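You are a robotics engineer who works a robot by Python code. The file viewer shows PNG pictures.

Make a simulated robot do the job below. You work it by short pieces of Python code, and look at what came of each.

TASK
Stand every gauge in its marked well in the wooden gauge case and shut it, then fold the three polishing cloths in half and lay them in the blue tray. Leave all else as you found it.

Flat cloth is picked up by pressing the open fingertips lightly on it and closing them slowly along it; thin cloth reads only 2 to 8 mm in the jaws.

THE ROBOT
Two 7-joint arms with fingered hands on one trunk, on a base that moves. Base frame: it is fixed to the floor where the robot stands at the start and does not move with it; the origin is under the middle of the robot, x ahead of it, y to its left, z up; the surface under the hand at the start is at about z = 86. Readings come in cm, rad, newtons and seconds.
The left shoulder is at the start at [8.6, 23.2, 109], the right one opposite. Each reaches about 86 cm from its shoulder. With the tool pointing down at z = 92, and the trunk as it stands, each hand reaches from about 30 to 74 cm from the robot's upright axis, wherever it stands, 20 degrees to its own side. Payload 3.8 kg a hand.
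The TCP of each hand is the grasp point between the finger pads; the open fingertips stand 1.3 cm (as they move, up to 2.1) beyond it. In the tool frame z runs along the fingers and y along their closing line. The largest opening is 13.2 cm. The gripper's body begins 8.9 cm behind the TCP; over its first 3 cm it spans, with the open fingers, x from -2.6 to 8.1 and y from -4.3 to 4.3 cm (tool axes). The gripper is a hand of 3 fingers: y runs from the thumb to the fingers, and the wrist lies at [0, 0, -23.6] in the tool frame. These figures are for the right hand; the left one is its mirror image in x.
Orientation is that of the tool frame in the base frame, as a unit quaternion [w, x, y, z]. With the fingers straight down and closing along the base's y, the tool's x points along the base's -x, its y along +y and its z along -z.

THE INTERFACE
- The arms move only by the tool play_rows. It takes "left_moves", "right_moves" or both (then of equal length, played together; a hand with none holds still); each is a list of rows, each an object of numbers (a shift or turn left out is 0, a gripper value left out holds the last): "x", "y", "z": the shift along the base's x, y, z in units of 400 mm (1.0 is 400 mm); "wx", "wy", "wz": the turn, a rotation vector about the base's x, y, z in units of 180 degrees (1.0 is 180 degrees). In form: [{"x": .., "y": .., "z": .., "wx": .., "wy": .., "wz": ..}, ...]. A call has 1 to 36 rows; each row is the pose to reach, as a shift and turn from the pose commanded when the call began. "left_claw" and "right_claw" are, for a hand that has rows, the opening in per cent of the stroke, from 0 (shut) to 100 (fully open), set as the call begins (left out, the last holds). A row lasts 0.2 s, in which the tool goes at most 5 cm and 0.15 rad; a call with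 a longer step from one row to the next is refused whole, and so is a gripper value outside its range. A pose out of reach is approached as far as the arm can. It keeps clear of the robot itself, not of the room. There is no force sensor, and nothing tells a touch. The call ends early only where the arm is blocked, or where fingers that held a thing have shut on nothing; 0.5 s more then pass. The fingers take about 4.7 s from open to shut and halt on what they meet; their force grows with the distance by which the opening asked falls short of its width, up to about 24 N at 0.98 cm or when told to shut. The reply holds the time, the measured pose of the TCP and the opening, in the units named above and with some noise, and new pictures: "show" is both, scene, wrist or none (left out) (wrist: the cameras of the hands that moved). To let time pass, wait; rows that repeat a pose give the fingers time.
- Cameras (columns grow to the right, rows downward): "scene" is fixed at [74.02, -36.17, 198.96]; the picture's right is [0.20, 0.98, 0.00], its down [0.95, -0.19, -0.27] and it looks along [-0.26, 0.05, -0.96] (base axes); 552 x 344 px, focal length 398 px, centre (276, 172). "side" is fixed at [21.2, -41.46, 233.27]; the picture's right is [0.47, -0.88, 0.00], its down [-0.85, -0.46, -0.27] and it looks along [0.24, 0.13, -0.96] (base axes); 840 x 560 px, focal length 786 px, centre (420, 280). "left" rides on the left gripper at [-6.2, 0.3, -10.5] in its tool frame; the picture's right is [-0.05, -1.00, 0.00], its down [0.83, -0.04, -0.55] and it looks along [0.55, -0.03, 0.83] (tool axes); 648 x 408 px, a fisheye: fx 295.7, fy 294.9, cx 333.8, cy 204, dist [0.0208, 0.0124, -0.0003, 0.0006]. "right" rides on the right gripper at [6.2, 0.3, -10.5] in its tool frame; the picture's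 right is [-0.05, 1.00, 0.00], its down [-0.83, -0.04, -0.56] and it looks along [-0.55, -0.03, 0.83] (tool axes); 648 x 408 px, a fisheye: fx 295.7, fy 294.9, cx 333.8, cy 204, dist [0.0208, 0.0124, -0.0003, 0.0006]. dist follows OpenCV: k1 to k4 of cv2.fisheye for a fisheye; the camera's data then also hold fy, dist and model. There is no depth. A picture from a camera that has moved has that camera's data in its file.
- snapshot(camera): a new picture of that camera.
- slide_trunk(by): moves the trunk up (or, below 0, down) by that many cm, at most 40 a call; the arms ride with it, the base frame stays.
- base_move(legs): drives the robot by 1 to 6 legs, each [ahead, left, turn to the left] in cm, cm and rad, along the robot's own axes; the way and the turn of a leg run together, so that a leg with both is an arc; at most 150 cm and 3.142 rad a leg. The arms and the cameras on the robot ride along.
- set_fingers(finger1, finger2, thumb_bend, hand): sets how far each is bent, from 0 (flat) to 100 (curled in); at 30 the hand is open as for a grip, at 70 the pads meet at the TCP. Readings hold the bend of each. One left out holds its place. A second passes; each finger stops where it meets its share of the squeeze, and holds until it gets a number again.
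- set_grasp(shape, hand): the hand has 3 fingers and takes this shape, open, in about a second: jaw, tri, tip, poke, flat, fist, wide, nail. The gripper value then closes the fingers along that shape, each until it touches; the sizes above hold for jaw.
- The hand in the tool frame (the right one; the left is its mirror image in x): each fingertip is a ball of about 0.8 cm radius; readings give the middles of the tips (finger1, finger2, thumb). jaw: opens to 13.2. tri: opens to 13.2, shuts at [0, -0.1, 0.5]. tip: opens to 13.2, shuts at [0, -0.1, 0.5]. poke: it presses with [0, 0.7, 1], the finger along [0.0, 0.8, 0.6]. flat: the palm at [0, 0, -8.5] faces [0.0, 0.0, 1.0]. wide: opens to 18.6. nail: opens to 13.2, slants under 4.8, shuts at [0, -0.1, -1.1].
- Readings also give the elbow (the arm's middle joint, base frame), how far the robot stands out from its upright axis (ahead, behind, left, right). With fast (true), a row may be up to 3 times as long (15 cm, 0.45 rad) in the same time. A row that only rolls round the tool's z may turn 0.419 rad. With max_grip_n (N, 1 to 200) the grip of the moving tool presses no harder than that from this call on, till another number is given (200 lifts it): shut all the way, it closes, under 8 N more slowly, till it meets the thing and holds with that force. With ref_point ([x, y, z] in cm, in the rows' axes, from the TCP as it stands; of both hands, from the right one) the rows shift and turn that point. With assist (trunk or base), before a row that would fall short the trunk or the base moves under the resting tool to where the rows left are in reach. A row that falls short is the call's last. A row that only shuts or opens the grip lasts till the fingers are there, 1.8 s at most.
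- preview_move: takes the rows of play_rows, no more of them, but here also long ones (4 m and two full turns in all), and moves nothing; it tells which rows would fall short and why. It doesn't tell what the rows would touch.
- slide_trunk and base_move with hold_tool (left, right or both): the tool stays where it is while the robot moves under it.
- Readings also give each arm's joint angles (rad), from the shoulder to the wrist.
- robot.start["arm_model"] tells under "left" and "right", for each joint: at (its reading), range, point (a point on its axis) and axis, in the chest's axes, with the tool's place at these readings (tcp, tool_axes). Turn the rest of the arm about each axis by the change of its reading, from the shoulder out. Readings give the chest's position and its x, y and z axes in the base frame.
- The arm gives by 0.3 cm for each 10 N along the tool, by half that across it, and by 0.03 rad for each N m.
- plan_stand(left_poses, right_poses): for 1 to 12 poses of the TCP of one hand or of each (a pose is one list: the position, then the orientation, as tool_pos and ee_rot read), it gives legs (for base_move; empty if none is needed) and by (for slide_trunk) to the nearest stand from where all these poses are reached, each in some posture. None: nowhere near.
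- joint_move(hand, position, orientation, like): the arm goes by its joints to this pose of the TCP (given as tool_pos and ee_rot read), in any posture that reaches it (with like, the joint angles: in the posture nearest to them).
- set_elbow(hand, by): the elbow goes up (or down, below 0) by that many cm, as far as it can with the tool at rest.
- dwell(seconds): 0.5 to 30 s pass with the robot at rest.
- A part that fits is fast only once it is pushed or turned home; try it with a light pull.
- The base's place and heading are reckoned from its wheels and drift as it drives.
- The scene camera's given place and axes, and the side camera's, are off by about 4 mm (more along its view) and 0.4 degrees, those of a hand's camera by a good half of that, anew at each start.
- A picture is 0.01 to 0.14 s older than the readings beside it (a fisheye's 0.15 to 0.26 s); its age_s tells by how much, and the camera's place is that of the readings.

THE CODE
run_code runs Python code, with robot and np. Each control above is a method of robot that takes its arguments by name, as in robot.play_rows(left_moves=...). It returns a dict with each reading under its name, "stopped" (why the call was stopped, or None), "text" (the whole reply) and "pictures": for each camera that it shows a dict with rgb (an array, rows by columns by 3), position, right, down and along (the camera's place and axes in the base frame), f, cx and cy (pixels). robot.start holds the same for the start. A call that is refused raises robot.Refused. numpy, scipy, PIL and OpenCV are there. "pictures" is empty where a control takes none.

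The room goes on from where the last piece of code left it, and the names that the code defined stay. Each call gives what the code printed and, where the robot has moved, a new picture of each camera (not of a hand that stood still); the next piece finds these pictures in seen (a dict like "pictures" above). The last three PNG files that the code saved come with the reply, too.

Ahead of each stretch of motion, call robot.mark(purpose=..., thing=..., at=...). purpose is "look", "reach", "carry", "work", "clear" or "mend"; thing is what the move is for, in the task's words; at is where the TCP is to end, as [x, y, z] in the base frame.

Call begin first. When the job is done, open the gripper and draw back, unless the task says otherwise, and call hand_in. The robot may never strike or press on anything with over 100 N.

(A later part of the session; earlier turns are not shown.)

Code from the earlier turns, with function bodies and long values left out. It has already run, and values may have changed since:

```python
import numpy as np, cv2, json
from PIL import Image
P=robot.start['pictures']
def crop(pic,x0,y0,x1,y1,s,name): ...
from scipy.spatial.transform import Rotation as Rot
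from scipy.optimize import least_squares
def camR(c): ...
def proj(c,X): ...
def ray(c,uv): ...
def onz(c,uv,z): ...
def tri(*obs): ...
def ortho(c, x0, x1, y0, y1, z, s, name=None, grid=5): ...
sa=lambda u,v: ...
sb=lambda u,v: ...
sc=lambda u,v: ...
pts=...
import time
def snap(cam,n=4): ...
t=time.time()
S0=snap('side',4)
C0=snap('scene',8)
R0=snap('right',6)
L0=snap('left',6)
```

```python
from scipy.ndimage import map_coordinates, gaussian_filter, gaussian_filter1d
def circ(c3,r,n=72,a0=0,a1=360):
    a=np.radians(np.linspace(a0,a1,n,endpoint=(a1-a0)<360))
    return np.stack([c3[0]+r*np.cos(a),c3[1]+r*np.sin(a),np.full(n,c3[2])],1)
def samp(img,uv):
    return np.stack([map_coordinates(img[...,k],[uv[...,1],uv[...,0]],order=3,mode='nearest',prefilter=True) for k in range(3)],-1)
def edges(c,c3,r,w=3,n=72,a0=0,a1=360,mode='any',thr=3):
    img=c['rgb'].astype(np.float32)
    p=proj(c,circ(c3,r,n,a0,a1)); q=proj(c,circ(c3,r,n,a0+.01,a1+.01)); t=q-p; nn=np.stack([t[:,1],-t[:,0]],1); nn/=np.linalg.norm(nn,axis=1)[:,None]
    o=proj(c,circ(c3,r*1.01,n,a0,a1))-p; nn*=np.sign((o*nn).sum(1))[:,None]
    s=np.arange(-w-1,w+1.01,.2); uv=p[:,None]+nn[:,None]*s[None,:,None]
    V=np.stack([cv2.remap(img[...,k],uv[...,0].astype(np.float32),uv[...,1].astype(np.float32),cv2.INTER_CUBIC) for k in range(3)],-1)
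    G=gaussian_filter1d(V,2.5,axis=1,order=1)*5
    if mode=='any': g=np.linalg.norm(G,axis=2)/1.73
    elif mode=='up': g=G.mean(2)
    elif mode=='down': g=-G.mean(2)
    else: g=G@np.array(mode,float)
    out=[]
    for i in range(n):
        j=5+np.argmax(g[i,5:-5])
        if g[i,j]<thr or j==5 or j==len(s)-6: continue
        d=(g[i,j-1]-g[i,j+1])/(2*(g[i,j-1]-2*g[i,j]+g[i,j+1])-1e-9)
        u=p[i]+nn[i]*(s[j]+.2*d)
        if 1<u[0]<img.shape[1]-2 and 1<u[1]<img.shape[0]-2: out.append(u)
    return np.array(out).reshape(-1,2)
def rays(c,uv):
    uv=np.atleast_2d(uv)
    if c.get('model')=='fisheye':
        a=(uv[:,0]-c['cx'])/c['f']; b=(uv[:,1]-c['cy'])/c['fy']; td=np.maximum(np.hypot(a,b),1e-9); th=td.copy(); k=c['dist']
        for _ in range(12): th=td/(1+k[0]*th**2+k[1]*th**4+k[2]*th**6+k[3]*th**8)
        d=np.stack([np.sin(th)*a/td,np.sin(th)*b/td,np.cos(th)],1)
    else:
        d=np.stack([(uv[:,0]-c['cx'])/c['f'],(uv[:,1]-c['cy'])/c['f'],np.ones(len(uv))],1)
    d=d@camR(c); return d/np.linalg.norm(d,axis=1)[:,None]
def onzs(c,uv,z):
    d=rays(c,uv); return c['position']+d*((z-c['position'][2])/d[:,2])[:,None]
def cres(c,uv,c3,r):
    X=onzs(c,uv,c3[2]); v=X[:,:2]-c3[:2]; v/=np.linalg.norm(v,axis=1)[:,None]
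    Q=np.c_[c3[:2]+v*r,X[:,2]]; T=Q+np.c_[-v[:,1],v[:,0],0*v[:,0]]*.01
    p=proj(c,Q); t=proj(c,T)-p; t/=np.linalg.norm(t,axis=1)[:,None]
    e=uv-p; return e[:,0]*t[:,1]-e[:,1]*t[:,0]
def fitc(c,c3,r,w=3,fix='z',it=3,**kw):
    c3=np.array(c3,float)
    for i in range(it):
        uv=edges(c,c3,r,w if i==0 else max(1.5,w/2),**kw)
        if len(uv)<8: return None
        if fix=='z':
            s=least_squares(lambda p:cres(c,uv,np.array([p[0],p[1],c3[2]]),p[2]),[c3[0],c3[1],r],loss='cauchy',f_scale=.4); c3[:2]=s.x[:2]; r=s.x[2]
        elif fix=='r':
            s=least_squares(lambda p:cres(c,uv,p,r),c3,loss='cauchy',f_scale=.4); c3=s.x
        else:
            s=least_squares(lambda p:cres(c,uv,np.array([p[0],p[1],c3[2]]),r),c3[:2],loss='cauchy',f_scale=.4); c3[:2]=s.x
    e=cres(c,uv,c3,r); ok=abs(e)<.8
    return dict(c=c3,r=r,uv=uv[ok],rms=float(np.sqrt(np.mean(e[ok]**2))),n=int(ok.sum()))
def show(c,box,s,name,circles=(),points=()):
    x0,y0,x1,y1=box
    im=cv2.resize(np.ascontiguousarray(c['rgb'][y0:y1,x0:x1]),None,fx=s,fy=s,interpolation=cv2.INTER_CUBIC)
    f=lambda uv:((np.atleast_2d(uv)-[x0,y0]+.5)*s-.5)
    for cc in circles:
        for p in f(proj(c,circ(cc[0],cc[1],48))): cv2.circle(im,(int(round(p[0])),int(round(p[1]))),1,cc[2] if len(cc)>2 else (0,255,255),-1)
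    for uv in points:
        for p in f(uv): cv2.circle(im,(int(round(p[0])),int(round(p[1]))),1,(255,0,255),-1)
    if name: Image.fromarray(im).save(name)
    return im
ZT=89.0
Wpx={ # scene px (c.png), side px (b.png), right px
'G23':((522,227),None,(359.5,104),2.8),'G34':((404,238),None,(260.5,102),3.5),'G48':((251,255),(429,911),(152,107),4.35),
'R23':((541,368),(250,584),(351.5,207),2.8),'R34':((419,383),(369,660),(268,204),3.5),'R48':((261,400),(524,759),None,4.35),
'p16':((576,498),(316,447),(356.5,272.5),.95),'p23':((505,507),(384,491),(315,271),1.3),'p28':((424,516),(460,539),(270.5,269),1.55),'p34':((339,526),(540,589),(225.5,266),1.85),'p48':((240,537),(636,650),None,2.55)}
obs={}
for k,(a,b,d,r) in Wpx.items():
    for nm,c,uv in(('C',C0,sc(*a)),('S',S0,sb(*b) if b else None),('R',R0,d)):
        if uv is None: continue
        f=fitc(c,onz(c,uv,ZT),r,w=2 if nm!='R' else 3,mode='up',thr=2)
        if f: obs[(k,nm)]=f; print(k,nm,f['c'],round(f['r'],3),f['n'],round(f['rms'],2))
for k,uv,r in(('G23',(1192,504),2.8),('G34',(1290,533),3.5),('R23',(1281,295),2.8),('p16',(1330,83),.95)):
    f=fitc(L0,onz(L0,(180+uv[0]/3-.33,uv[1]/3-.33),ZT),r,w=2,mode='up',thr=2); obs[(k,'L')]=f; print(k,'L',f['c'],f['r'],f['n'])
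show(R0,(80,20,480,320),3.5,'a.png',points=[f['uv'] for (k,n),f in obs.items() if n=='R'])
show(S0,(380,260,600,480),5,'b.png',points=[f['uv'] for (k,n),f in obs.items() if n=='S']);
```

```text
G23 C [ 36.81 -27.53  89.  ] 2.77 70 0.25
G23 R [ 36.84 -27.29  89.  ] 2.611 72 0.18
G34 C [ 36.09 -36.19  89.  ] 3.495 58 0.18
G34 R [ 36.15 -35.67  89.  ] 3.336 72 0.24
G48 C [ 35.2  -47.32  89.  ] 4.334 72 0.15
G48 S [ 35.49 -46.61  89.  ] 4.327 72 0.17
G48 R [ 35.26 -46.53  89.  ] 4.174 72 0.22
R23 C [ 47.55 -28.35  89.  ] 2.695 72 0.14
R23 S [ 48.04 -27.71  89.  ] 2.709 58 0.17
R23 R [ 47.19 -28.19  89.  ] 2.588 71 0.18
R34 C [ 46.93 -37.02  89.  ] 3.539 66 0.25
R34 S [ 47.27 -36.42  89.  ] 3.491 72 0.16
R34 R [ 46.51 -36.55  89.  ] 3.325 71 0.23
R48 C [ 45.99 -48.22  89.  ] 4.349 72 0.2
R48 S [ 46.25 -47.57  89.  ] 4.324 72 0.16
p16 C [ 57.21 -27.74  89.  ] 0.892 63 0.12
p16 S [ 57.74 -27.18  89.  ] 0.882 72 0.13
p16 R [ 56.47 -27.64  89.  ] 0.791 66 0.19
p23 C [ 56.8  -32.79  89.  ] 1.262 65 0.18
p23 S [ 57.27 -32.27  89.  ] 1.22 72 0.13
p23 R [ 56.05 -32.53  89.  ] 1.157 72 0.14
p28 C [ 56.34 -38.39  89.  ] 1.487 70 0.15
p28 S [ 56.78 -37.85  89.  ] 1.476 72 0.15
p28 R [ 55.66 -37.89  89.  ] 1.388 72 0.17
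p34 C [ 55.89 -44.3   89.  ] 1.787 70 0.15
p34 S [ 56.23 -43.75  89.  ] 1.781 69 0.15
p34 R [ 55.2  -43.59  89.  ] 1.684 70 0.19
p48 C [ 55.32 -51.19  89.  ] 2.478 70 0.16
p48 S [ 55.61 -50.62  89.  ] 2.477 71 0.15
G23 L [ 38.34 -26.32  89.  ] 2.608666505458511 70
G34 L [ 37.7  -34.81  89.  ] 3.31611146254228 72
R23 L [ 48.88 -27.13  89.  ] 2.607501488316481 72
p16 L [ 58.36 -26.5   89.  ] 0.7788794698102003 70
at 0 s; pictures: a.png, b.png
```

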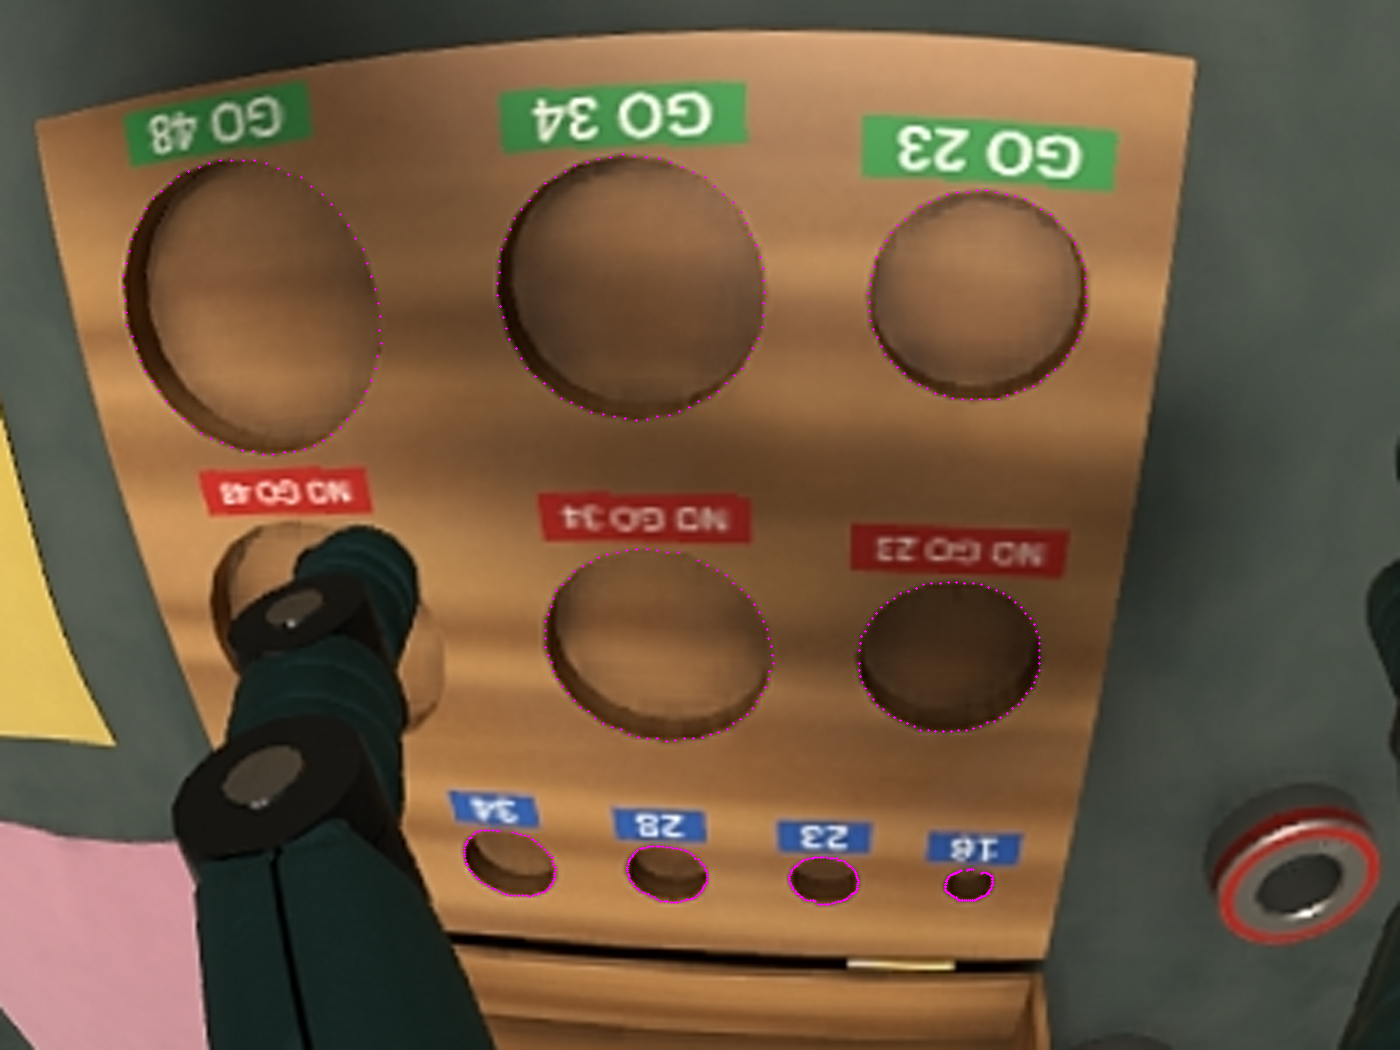

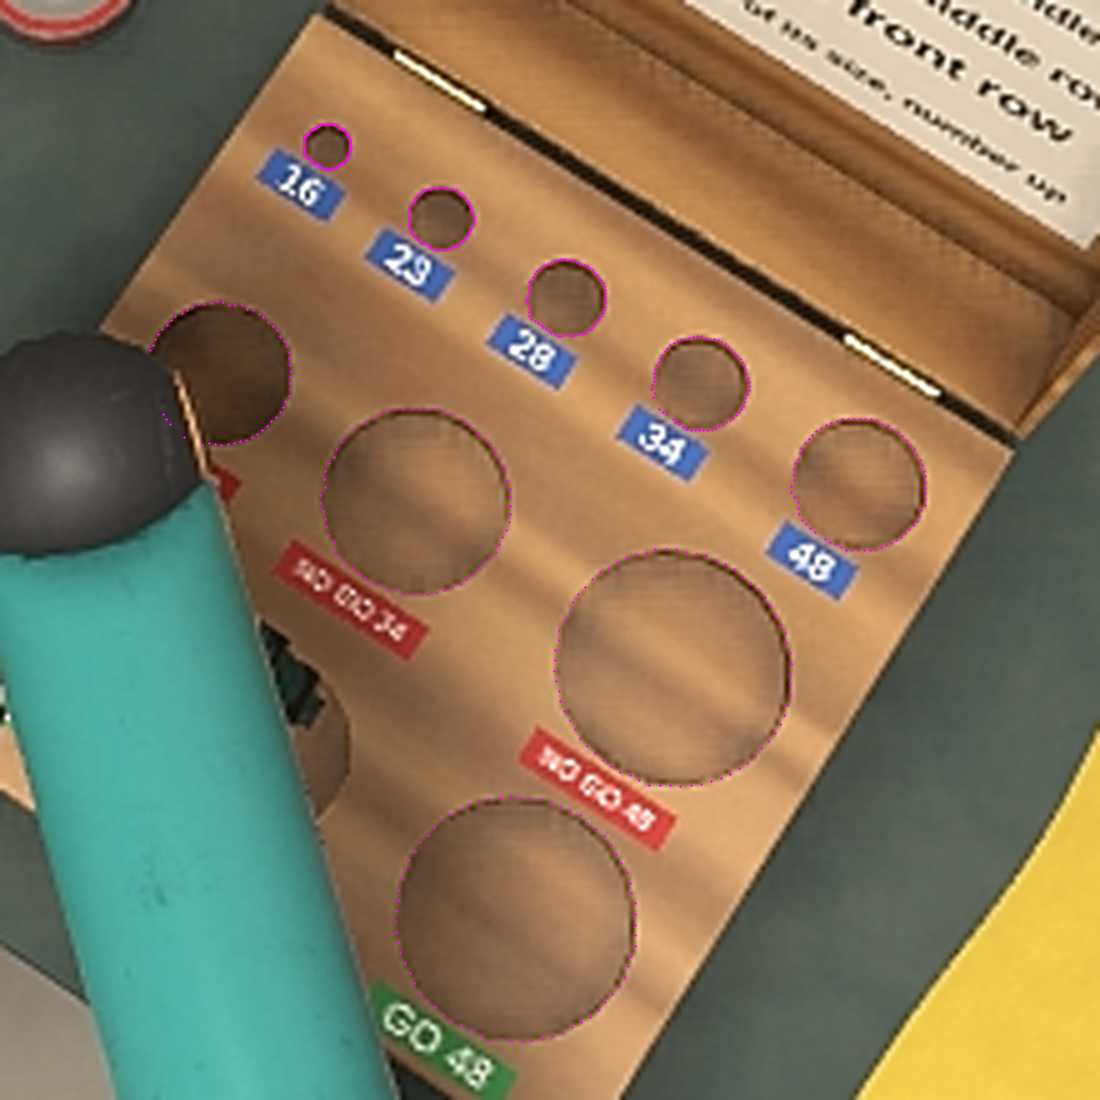

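```python
Rpx={'rG23':((874,222),(587,830),(571,150),(420.5,108),2.6),'rR34':((762,490),(1006,643),(451,271),None,3.35),'rR48':((993,763),(1023,195),None,None,4.2),'rG34':((739,733),(1256,428),(400,336.5),None,3.35),'rR23':((451,791),None,None,None,2.6),'rG48':((190,799),None,None,None,4.2)}
for k,(a,b,d,l,r) in Rpx.items():
    bore=int(k[2:])/20
    for nm,c,uv in(('C',C0,sc(*a)),('S',S0,sa(*b) if b else None),('R',R0,d),('L',L0,l)):
        if uv is None: continue
        f=fitc(c,onz(c,uv,87.8),bore,w=2,mode='up',thr=2)
        if f: obs[(k+'b',nm)]=f; print(k,nm,'bore',f['c'],round(f['r'],3),f['n'],round(f['rms'],2))
        f=fitc(c,onz(c,uv,87.8),r,w=2,mode='down',thr=2)
        if f: obs[(k,nm)]=f; print(k,nm,f['c'],round(f['r'],3),f['n'],round(f['rms'],2))
ims=[show(R0,(370,110,610,360),4,None,points=[f['uv'] for (k,n),f in obs.items() if n=='R'])]
Image.fromarray(ims[0]).save('a.png')
show(S0,(160,105,480,320),4.5,'b.png',points=[f['uv'] for (k,n),f in obs.items() if n=='S']);
show(C0,(160,110,450,320),5,'c.png',points=[f['uv'] for (k,n),f in obs.items() if n=='C']);
```

```text
rG23 C bore [41.2 -1.8 87.8] 1.173 72 0.07
rG23 C [41.49 -2.1  87.8 ] 2.372 57 0.27
rG23 S bore [42.18 -1.1  87.8 ] 1.24 72 0.19
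rG23 S [42.2  -1.12 87.8 ] 2.596 72 0.18
rG23 R bore [41.48 -2.43 87.8 ] 1.112 71 0.21
rG23 R [41.49 -2.45 87.8 ] 2.557 66 0.25
rG23 L bore [42.53 -1.55 87.8 ] 1.219 72 0.22
rG23 L [42.51 -1.55 87.8 ] 2.602 72 0.18
rR34 C bore [ 58.98 -14.75  87.8 ] 1.737 72 0.09
rR34 C [ 59.   -14.76  87.8 ] 3.42 58 0.19
rR34 S bore [ 59.89 -14.22  87.8 ] 1.792 72 0.18
rR34 S [ 59.88 -14.21  87.8 ] 3.375 72 0.19
rR34 R bore [ 58.86 -14.99  87.8 ] 1.668 70 0.31
rR34 R [ 58.9  -14.97  87.8 ] 3.365 56 0.28
rR48 C bore [80.13 -3.83 87.8 ] 2.455 72 0.12
rR48 C [80.14 -3.83 87.8 ] 4.289 69 0.15
rR48 S bore [81.16 -3.47 87.8 ] 2.451 72 0.15
rR48 S [81.19 -3.47 87.8 ] 4.256 72 0.19
rG34 C bore [ 74.79 -20.21  87.8 ] 1.757 72 0.09
rG34 C [ 75.14 -20.26  87.8 ] 3.123 50 0.36
rG34 S bore [ 75.58 -19.78  87.8 ] 1.758 71 0.26
rG34 S [ 75.58 -19.78  87.8 ] 3.337 58 0.28
rG34 R bore [ 74.16 -20.42  87.8 ] 1.628 72 0.26
rG34 R [ 74.16 -20.57  87.8 ] 3.393 63 0.32
rR23 C bore [ 74.85 -40.21  87.8 ] 1.167 72 0.2
rR23 C [ 74.64 -39.81  87.8 ] 2.386 57 0.34
rG48 C bore [ 71.6  -57.37  87.8 ] 2.448 57 0.2
rG48 C [ 71.54 -57.3   87.8 ] 4.36 45 0.21
at 0 s; pictures: a.png, b.png, c.png
```

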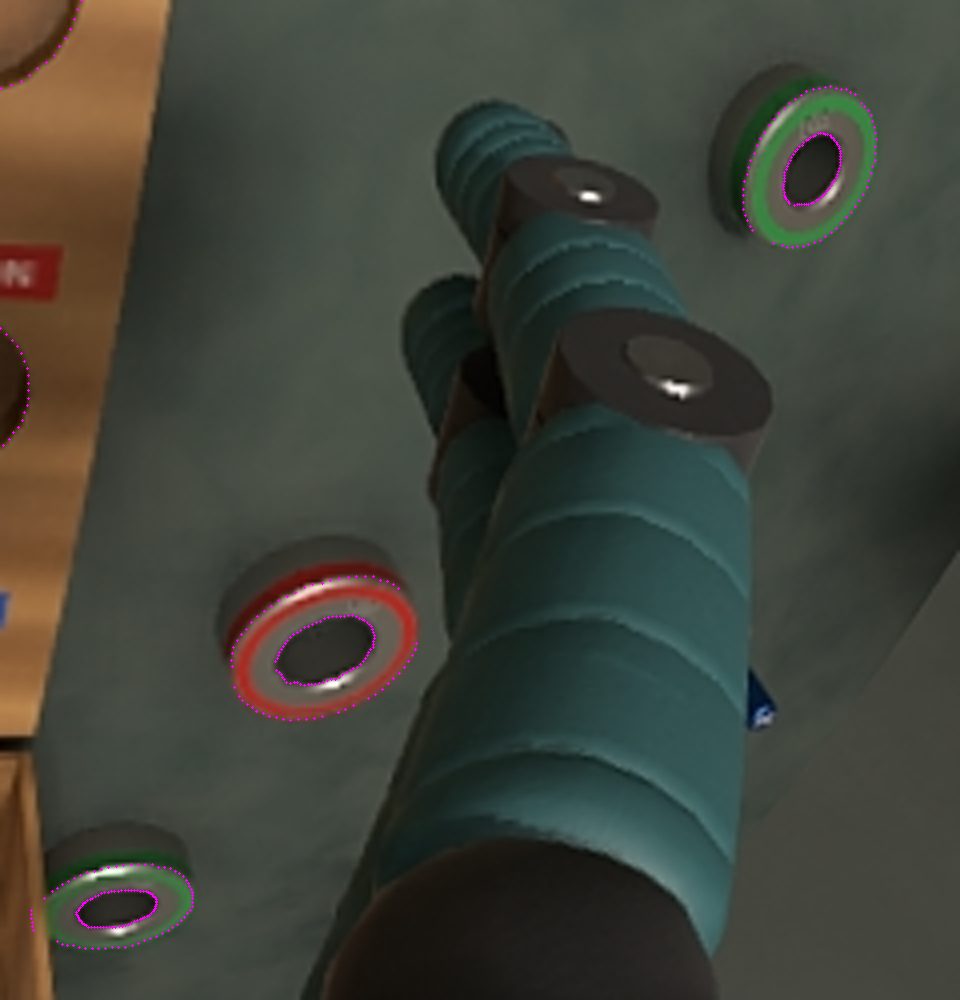

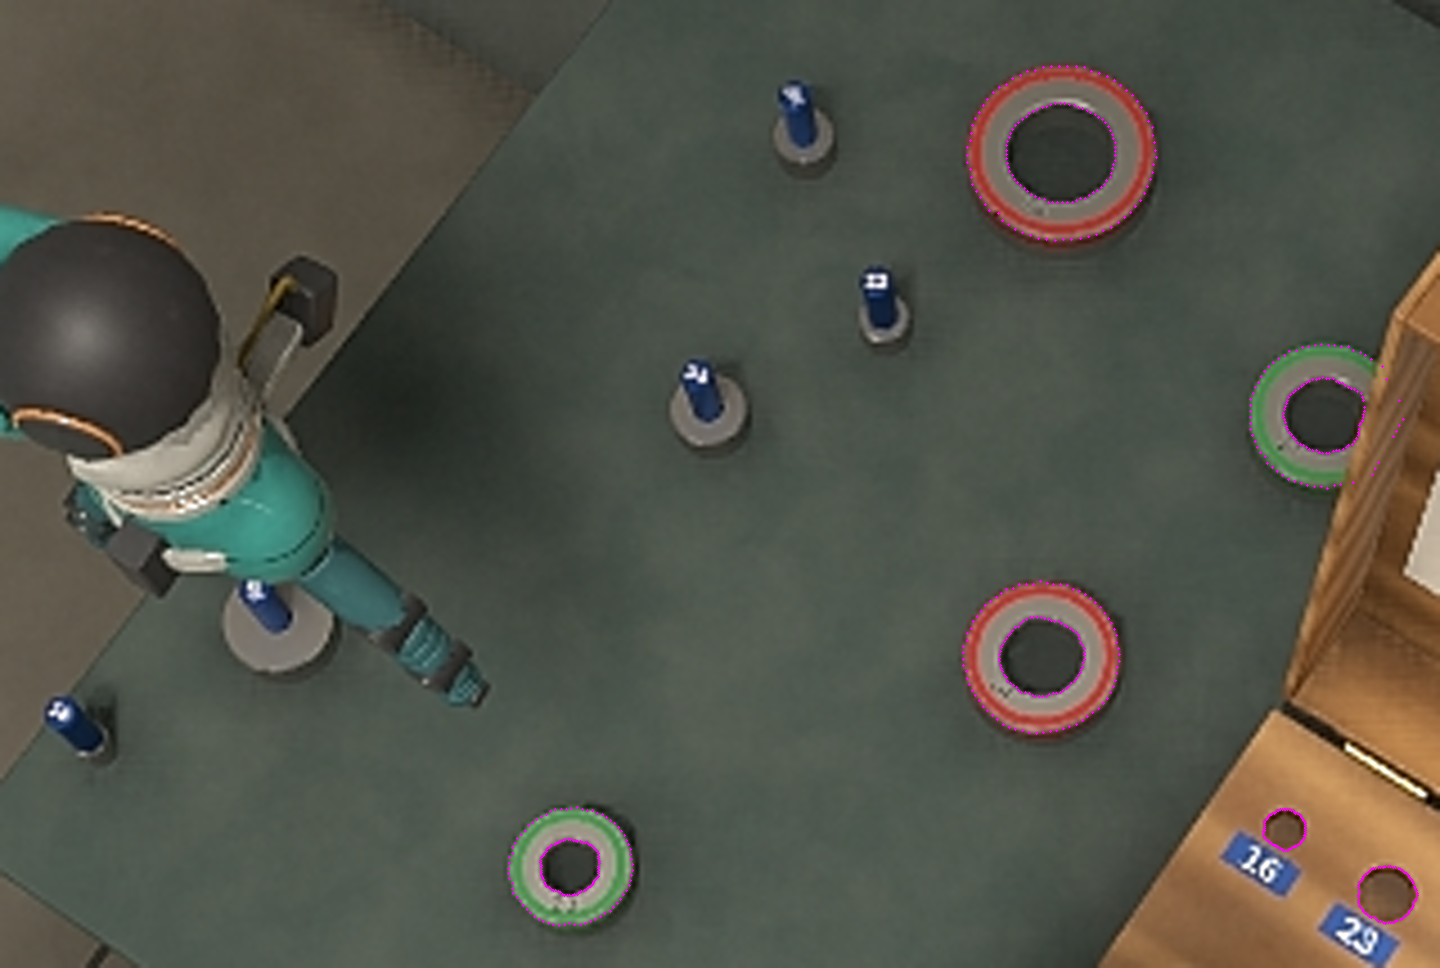

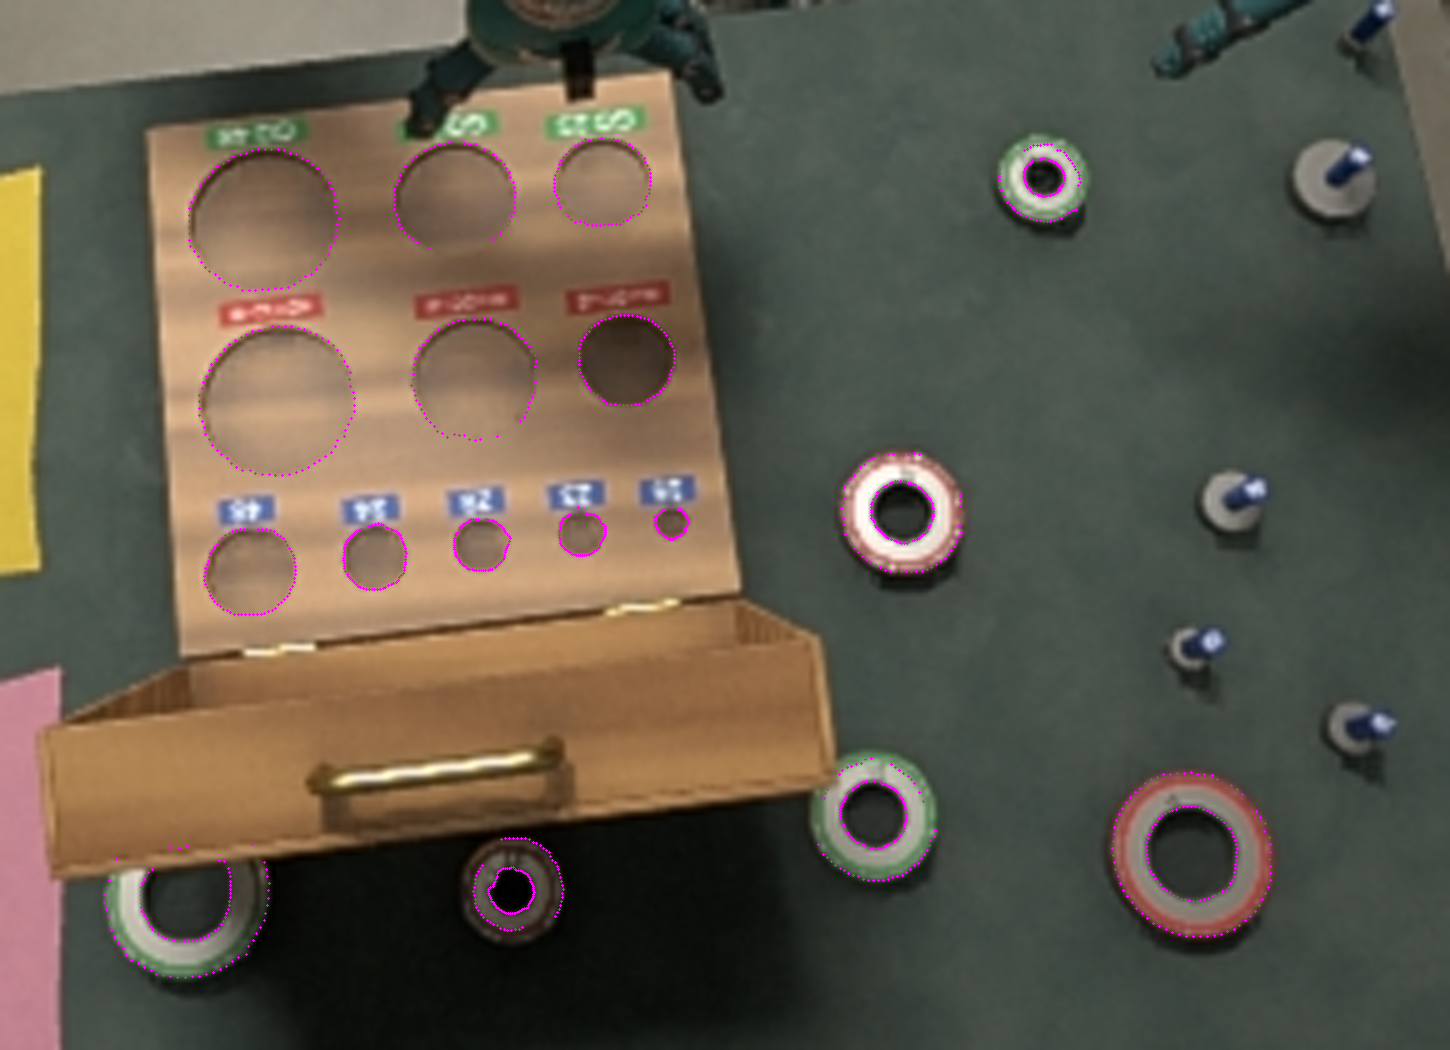

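```python
def adj(c,p):
    d=dict(c); Rm=Rot.from_rotvec(p[3:6]).as_matrix()
    d['position']=c['position']+p[:3]
    for k in('right','down','along'): d[k]=Rm@c[k]
    return d
cams={'C':C0,'S':S0,'R':R0,'L':L0}
PO=[] # name, cam, uv, sigma
for (k,n),f in obs.items():
    if k[0]=='r':
        if n=='C' and not k.endswith('b'): continue
        if n!='C' and k.endswith('b'): continue
        k=k.rstrip('b')
    PO.append((k,n,proj(cams[n],f['c'])[0],.25 if k[0]!='r' else .4))
nm_of={id(P['side']):'S',id(P['scene']):'C',id(P['right']):'R',id(P['left']):'L'}
for k,o in pts.items():
    if k in('G23','R34','R48','G34'): continue
    for c,uv in o: PO.append((k,nm_of[id(c)],np.array(uv,float),.7))
# plug body tops
for k,a,b,l in(('b48',(1106,225),(326,617),(263.5,67)),('b34',(1025,481),(710,424),None),('b23',(996,600),(865,342),None),('b28',(1125,663),(795,182),None)):
    for n,uv in(('C',sc(*a)),('S',sa(*b)),('L',l)):
        if uv is None: continue
        f=fitc(cams[n],onz(cams[n],uv,88.5),int(k[1:])/20-.05,w=1.5,mode='down',thr=2)
        print(k,n,f['c'],f['r'],f['n']); PO.append((k,n,proj(cams[n],f['c'])[0],.4))
names=sorted({p[0] for p in PO})
def zg(k):
    if k in Wpx or k.startswith('case'): return 0
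    if k[0]=='r': return 1
    if k.endswith('top') and k[0]=='p': return 2
    if k.startswith('table') or k=='yel': return 3
    if k[0]=='b': return 4
    if k.startswith('lid rim'): return 5
    if k.startswith('lid top'): return 6
    if k.startswith('handle'): return 7
z0=np.array([88.3,88,93,86,88.5,120.5,119.5,123])
X0=np.array([onz(cams[[p for p in PO if p[0]==k][0][1]],[p for p in PO if p[0]==k][0][2],z0[zg(k)])[:2] for k in names])
def unpack(v): return {n:adj(cams[n],v[6*i:6*i+6]) for i,n in enumerate('CSRL')},v[24:32],v[32:].reshape(-1,2)
def resid(v):
    cs,z,X=unpack(v); r=[]
    for k,n,uv,s in PO:
        i=names.index(k); r+=list((proj(cs[n],[*X[i],z[zg(k)]])[0]-uv)/s)
    for i,(a,b) in enumerate(((.4,.007),(.4,.007),(.3,.006),(.3,.006))):
        r+=list(v[6*i:6*i+3]/a)+list(v[6*i+3:6*i+6]/b)
    return np.array(r)
s=least_squares(resid,np.r_[np.zeros(24),z0,X0.ravel()],loss='soft_l1',x_scale='jac')
cs,zz,XX=unpack(s.x); print(s.cost,len(PO)); 
for i,n in enumerate('CSRL'): print(n,s.x[6*i:6*i+3],np.degrees(s.x[6*i+3:6*i+6]))
W={k:np.array([*XX[i],zz[zg(k)]]) for i,k in enumerate(names)}
for k in names: print(k,W[k])
CORR={n:s.x[6*i:6*i+6] for i,n in enumerate('CSRL')}
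for (k,n),f in obs.items():
    kk=k.rstrip('b')
    q=least_squares(lambda p:cres(cs[n],f['uv'],np.array([p[0],p[1],W[kk][2]]),p[2]),[*W[kk][:2],f['r']],loss='cauchy',f_scale=.3)
    if n in 'RSL': print(k,n,np.round(q.x[:2]-W[kk][:2],2),'%.3f'%(2*q.x[2]))
```

```text
b48 C [44.8  14.72 88.5 ] 2.3630689893360173 72
b48 S [45.57 15.46 88.5 ] 2.361488310548188 48
b48 L [45.9 15.2 88.5] 2.290728542029395 72
b34 C [62.11  3.43 88.5 ] 1.6260057395620402 63
b34 S [62.75  4.05 88.5 ] 1.6537961570906867 64
b23 C [69.57 -1.05 88.5 ] 1.111664583273886 55
b23 S [70.16 -0.58 88.5 ] 1.105277827704783 57
b28 C [75.45  6.49 88.5 ] 1.3641742723850687 57
b28 S [76.14  6.94 88.5 ] 1.3284806122752408 60
20.6702763811826 98
C [ 0.57 -0.04 -0.11] [ 0.12 -0.05 -0.26]
S [-0.1  -0.08 -0.05] [-0.16 -0.04  0.3 ]
R [ 0.1  -0.04  0.29] [ 0.42 -0.14  0.04]
L [-0.33  0.12 -0.13] [-0.16  0.12 -0.56]
G23 [ 37.29 -27.07  88.22]
G34 [ 36.55 -35.81  88.22]
G48 [ 35.6  -47.06  88.22]
R23 [ 48.11 -27.99  88.22]
R34 [ 47.38 -36.73  88.22]
R48 [ 46.42 -47.96  88.22]
b23 [70.33 -0.48 87.26]
b28 [76.3   7.12 87.26]
b34 [62.82  4.12 87.26]
b48 [45.42 15.53 87.26]
case BL [ 62.24 -24.45  88.22]
case BR [ 59.73 -55.43  88.22]
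case FL [ 31.32 -21.82  88.22]
case FR [ 28.67 -52.82  88.22]
handle L [ 70.78 -36.4  121.65]
handle R [ 69.98 -45.2  121.65]
lid rim L [ 68.16 -25.03 119.17]
lid rim R [ 65.57 -55.94 119.17]
lid top L [ 73.86 -25.57 118.05]
lid top R [ 71.23 -56.51 118.05]
p16 [ 57.83 -27.41  88.22]
p16top [36.95 19.68 91.22]
p23 [ 57.39 -32.52  88.22]
p23top [70.36 -0.5  91.22]
p28 [ 56.92 -38.13  88.22]
p28top [76.28  7.11 91.22]
p34 [ 56.42 -44.05  88.22]
p34top [62.89  4.12 91.22]
p48 [ 55.83 -50.98  88.22]
p48top [45.43 15.53 91.22]
rG23 [41.98 -1.48 87.58]
rG34 [ 75.53 -20.04  87.58]
rG48 [ 72.17 -57.19  87.58]
rR23 [ 75.5  -40.03  87.58]
rR34 [ 59.77 -14.45  87.58]
rR48 [80.99 -3.62 87.58]
table BL [98.46 16.86 85.33]
table FL [30.62 23.33 85.33]
yel [ 52.88 -63.2   85.33]
G23 R [-0.    0.01] 5.462
G34 R [0.   0.01] 6.950
G48 S [-0.02  0.02] 8.700
G48 R [ 0.01 -0.01] 8.657
R23 S [-0.01  0.01] 5.446
R23 R [0.01 0.  ] 5.418
R34 S [-0.01 -0.01] 7.016
R34 R [-0.  0.] 6.938
R48 S [-0.01  0.01] 8.694
p16 S [0.   0.02] 1.774
p16 R [0.01 0.  ] 1.665
p23 S [0.01 0.01] 2.453
p23 R [-0.01 -0.01] 2.421
p28 S [0.01 0.  ] 2.966
p28 R [0. 0.] 2.897
p34 S [0.01 0.  ] 3.579
p34 R [-0.01  0.01] 3.507
p48 S [0.01 0.01] 4.981
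G23 L [ 0.01 -0.  ] 5.361
G34 L [-0.   -0.01] 6.824
R23 L [0. 0.] 5.356
p16 L [-0.  0.] 1.601
rG23b S [-0.01  0.03] 2.482
rG23 S [0.02 0.01] 5.194
rG23b R [-0.03 -0.01] 2.293
rG23 R [-0.01 -0.03] 5.307
rG23b L [ 0.02 -0.  ] 2.449
rG23 L [ 0.01 -0.  ] 5.231
rR34b S [ 0.   -0.03] 3.588
rR34 S [-0.01 -0.02] 6.752
rR34b R [0.01 0.01] 3.429
rR34 R [0.05 0.04] 6.985
rR48b S [0. 0.] 4.905
rR48 S [0.03 0.01] 8.518
rG34b S [-0.02  0.09] 3.517
rG34 S [-0.    0.05] 6.722
rG34b R [-0.04  0.03] 3.358
rG34 R [-0.04 -0.11] 7.003
at 0 s; pictures: none, as the robot has not moved
```

```python
Sc,Cc,Rc,Lc=cs['S'],cs['C'],cs['R'],cs['L']
crop(C0,230,0,552,150,4.5,'a.png')
crop(S0,0,340,380,560,3.8,'b.png')
for k,r in(('G48',4.34),('G34',3.48),('R34',3.48),('p34',1.76)):
    best=[]
    for z in np.arange(86.2,87.8,.1):
        c3=np.array([*W[k][:2],z]); a=np.degrees(np.arctan2(*(c3[:2]-Rc['position'][:2])[::-1]))
        img=Rc['rgb'].astype(np.float32).mean(2)
        p1=proj(Rc,circ(c3,r-.04,30,a-45,a+45)).astype(np.float32);p2=proj(Rc,circ(c3,r+.04,30,a-45,a+45)).astype(np.float32)
        g=cv2.remap(img,p1[:,:1],p1[:,1:],cv2.INTER_CUBIC)-cv2.remap(img,p2[:,:1],p2[:,1:],cv2.INTER_CUBIC)
        best.append((g.mean(),z))
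    print(k,max(best))
show(Rc,(400,100,648,370),5,'c.png',circles=[(W['rG23'],2.65),([*W['rG23'][:2],85.35],2.65),(W['rR34'],3.42),([*W['rR34'][:2],85.35],3.42),(W['b48'],2.4),([*W['b48'][:2],85.35],2.4)]);
```

```text
G48 (np.float32(20.928581), np.float64(87.09999999999995))
G34 (np.float32(12.621271), np.float64(87.09999999999995))
R34 (np.float32(14.573826), np.float64(86.99999999999996))
p34 (np.float32(14.508996), np.float64(87.09999999999995))
at 0 s; pictures: a.png, b.png, c.png
```

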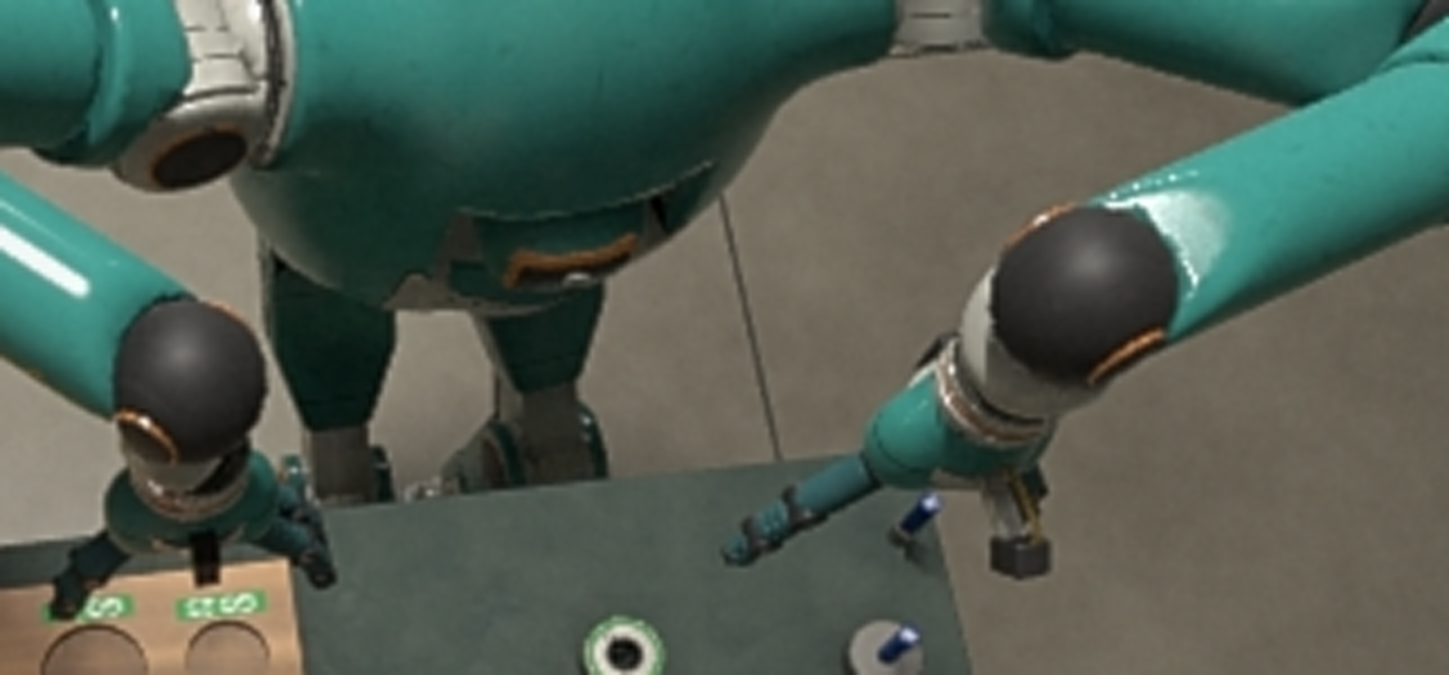

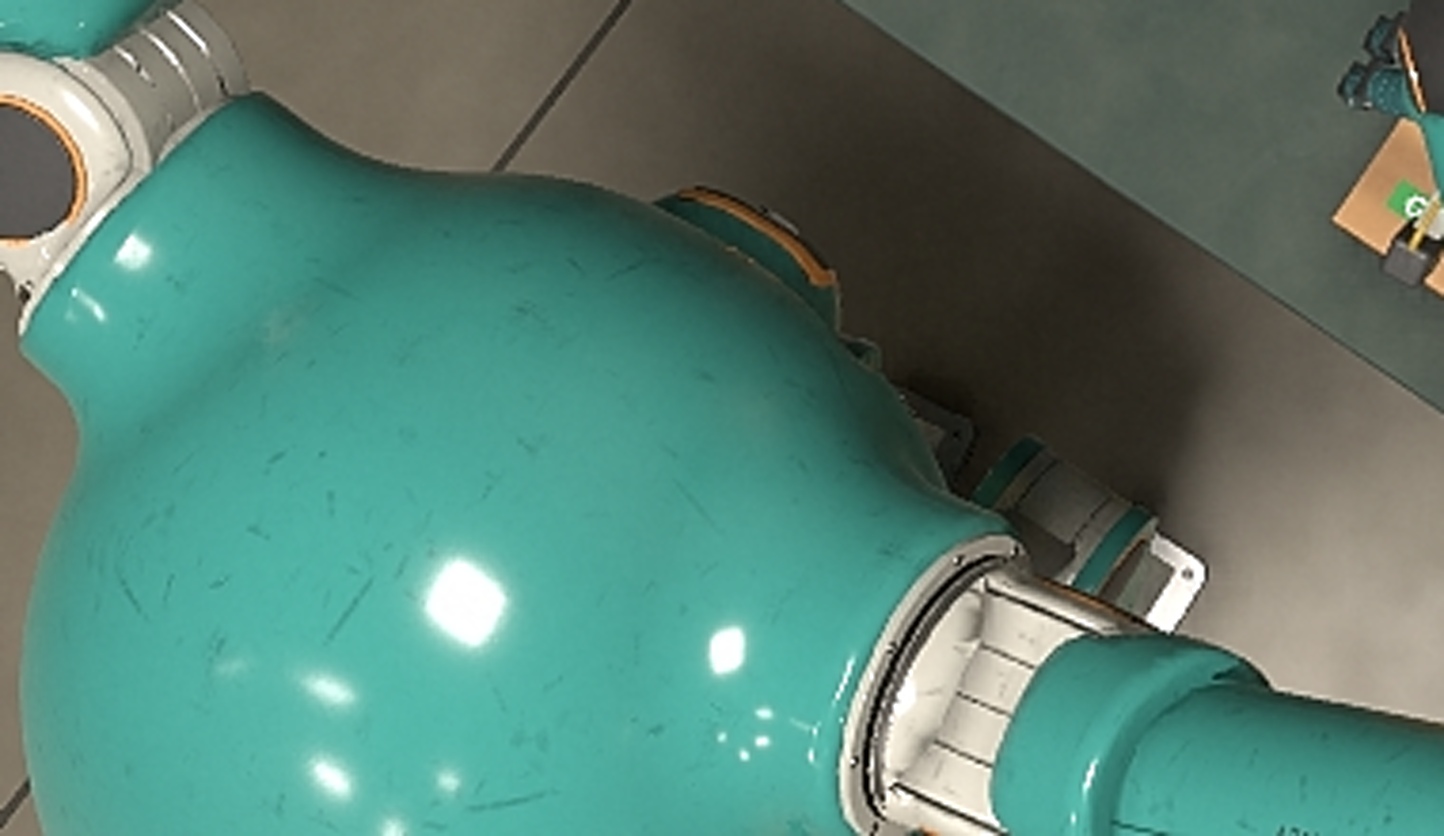

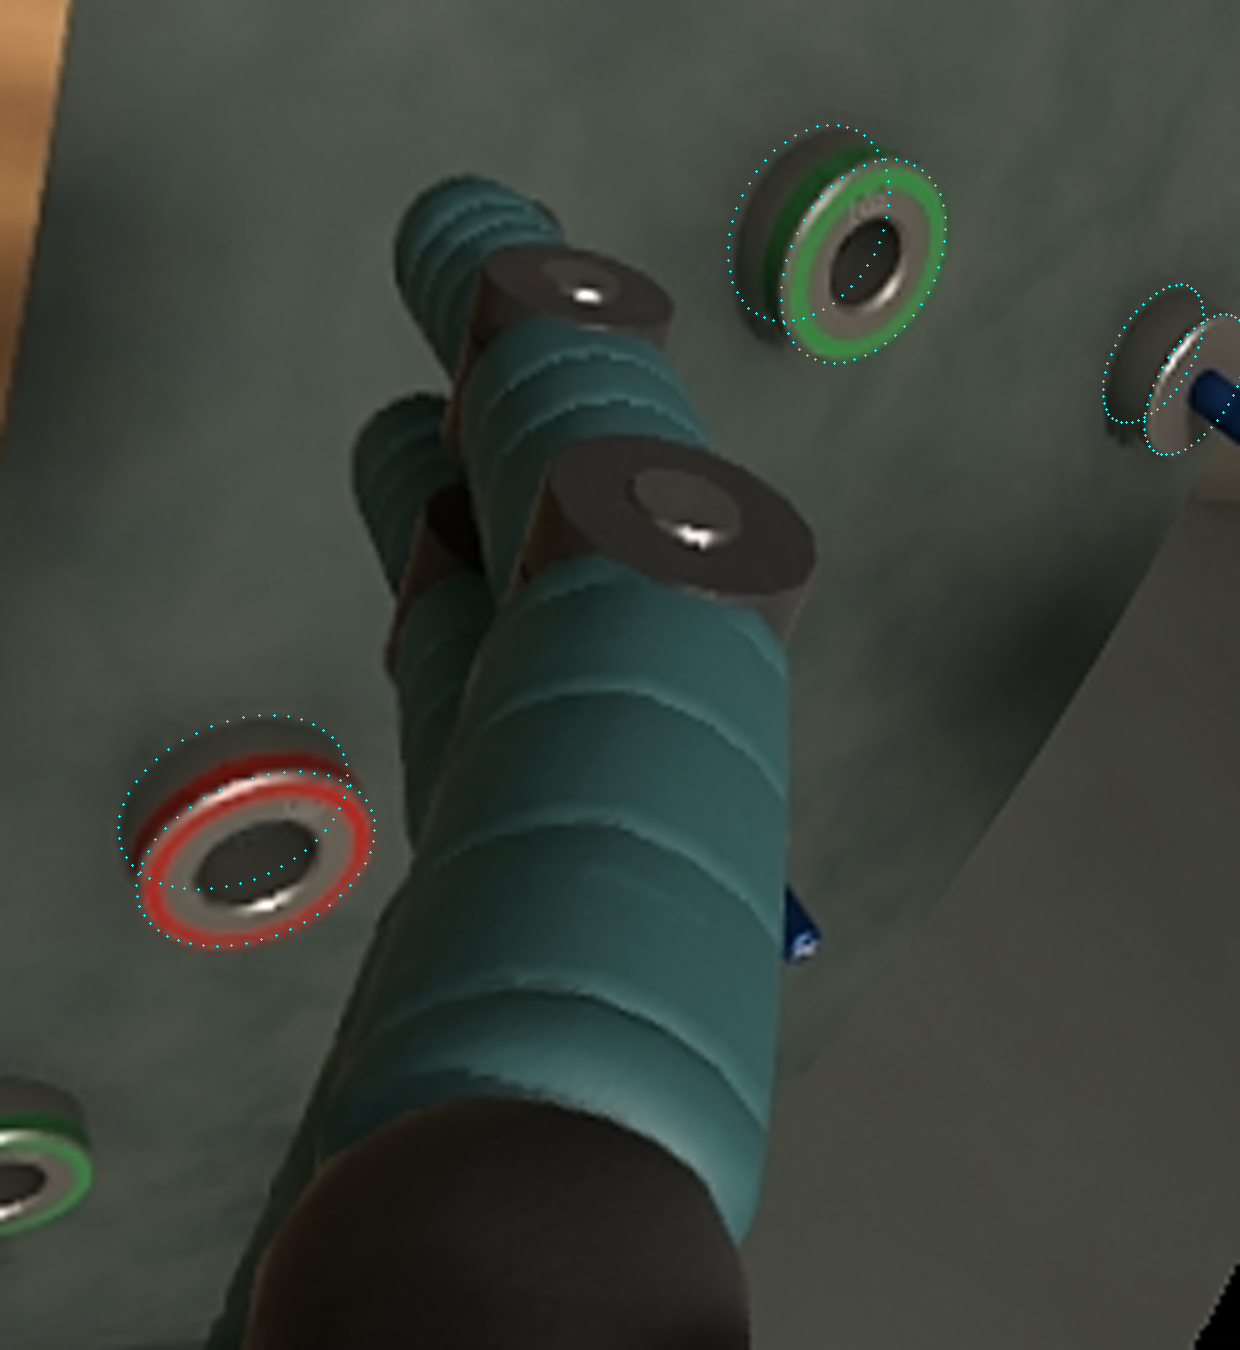

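```python
print('lens',tri((Sc,(204.5,396.3)),(Cc,(357.4,61.8)),(Lc,(386.3,300.7))))
print('lower edge',tri((Sc,(228,431)),(Cc,(230+430/4.5,305/4.5)),(Lc,(180+622/3,772/3))))
print('foot',onz(Sc,(1205/3.8,340+570/3.8),3),onz(Sc,(970/3.8,340+425/3.8),3),onz(Sc,(1030/3.8,340+438/3.8),12))
AM=robot.start['arm_model']
def chest_of(r): return np.array(r['chest position']),np.array(r['chest axes']).T
CH0=chest_of(robot.start)
def fk(h,q,ch,full=False):
    m=AM[h]; Rm=np.eye(3); t=np.zeros(3); pts_=[]
    for i in range(7):
        p=np.array(m['point'][i]); a=np.array(m['axis'][i]); pts_.append(Rm@p+t)
        Ri=Rot.from_rotvec(a/np.linalg.norm(a)*(q[i]-m['at'][i])).as_matrix()
        t=Rm@(p-Ri@p)+t; Rm=Rm@Ri
    X=ch[0]+ch[1]@(Rm@np.array(m['tcp'])+t); Rt=ch[1]@Rm@np.array(m['tool_axes']).T
    if full: return X,Rt,np.array([ch[0]+ch[1]@p for p in pts_])
    return X,Rt
for h in('left','right'):
    X,Rt,J=fk(h,robot.start[h+'_joint angles'],CH0,True); print(h,X,'\n',Rt,'\n',J)
def q2R(q): return Rot.from_quat([q[1],q[2],q[3],q[0]]).as_matrix()
def R2q(Rm): q=Rot.from_matrix(Rm).as_quat(); return [float(q[3]),float(q[0]),float(q[1]),float(q[2])]
DOWN=np.diag([-1.,1,-1])
def Rz(d): return Rot.from_euler('z',d,degrees=True).as_matrix()
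def Rx(d): return Rot.from_euler('x',d,degrees=True).as_matrix()
def Ry(d): return Rot.from_euler('y',d,degrees=True).as_matrix()
def ik(h,X,Rt,ch,q0,w=.02):
    lo,hi=np.array(AM[h]['range']).T; q0=np.clip(q0,lo+.021,hi-.021)
    def f(q):
        x,r=fk(h,q,ch); return np.r_[x-X,20*Rot.from_matrix(r@Rt.T).as_rotvec(),w*(q-q0)]
    s=least_squares(f,q0,bounds=(lo+.02,hi-.02),max_nfev=60); return s.x,float(np.linalg.norm(s.fun[:6]))
# second box on the hands
print(onz(Sc,(130+212/3.5,130+343/3.5),119),onz(Sc,(130+212/3.5,130+343/3.5),122),onz(Cc,(230+206/4.5,580/4.5),113),onz(Cc,(230+206/4.5,580/4.5),116))
for nm,X in(('R48',[81,-3.6,88]),('p28',[76.3,7.1,91]),('p16',[37,19.7,91]),('G34',[75.5,-20,88])):
    for h in('left','right'):
        r=robot.plan_stand(**{h+'_poses':[X+R2q(DOWN),[57.8,-27.4,91]+R2q(DOWN)]}); print(nm,h,r['text'][:300])
```

```text
lens (array([18.62, -0.18, 94.78]), [0.06522408393798768, 0.1691802676819163, 0.11410098283899099])
lower edge (array([13.41, -4.45, 81.55]), [1.7866235600469407, 2.750802158509387, 1.4682788225586365])
foot [ 10.07 -15.12   3.  ] [10.68  5.81  3.  ] [12.38 -0.33 12.  ]
left [ 43.66   7.83 108.15] 
 [[-1.   -0.01  0.  ]
 [-0.01  1.    0.  ]
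 [-0.    0.   -1.  ]] 
 [[  5.95  17.39 106.29]
 [  8.59  23.19 108.96]
 [ 15.61  27.58 113.94]
 [ 33.19  35.22 126.2 ]
 [ 38.11  27.04 129.09]
 [ 43.64   7.76 131.78]
 [ 43.64   7.78 126.29]]
right [ 36.81 -29.4  102.73] 
 [[-1.   -0.01 -0.  ]
 [-0.01  1.   -0.  ]
 [ 0.   -0.   -1.  ]] 
 [[  5.95 -17.39 106.29]
 [  6.7  -24.25 106.07]
 [  8.14 -31.9  111.8 ]
 [ 14.13 -48.68 125.97]
 [ 22.54 -43.52 127.39]
 [ 36.9  -29.3  126.36]
 [ 36.88 -29.32 120.86]]
[ 39.81   8.48 119.  ] [ 39.32   7.17 122.  ] [ 41.38 -29.3  113.  ] [ 42.54 -29.54 116.  ]
R48 left legs: [[7.5, 0.0, 0.0], [0.0, 0.0, -1.047]]
by: 0.0
R48 right legs: [[7.5, 0.0, 0.0], [0.0, 0.0, 1.047]]
by: 0.0
p28 left legs: [[7.5, -7.5, 0.0], [0.0, 0.0, -0.524]]
by: 0.0
p28 right legs: [[7.5, 0.0, 0.0], [0.0, 0.0, 1.047]]
by: 0.0
p16 left legs: [[7.5, -22.5, 0.0]]
by: 0.0
p16 right legs: [[7.5, 0.0, 0.0]]
by: 0.0
G34 left legs: [[7.5, 0.0, 0.0], [0.0, 0.0, -1.047]]
by: 0.0
G34 right legs: [[7.5, 0.0, 0.0], [0.0, 0.0, 0.524]]
by: 0.0
at 0 s; pictures: scene, side
```

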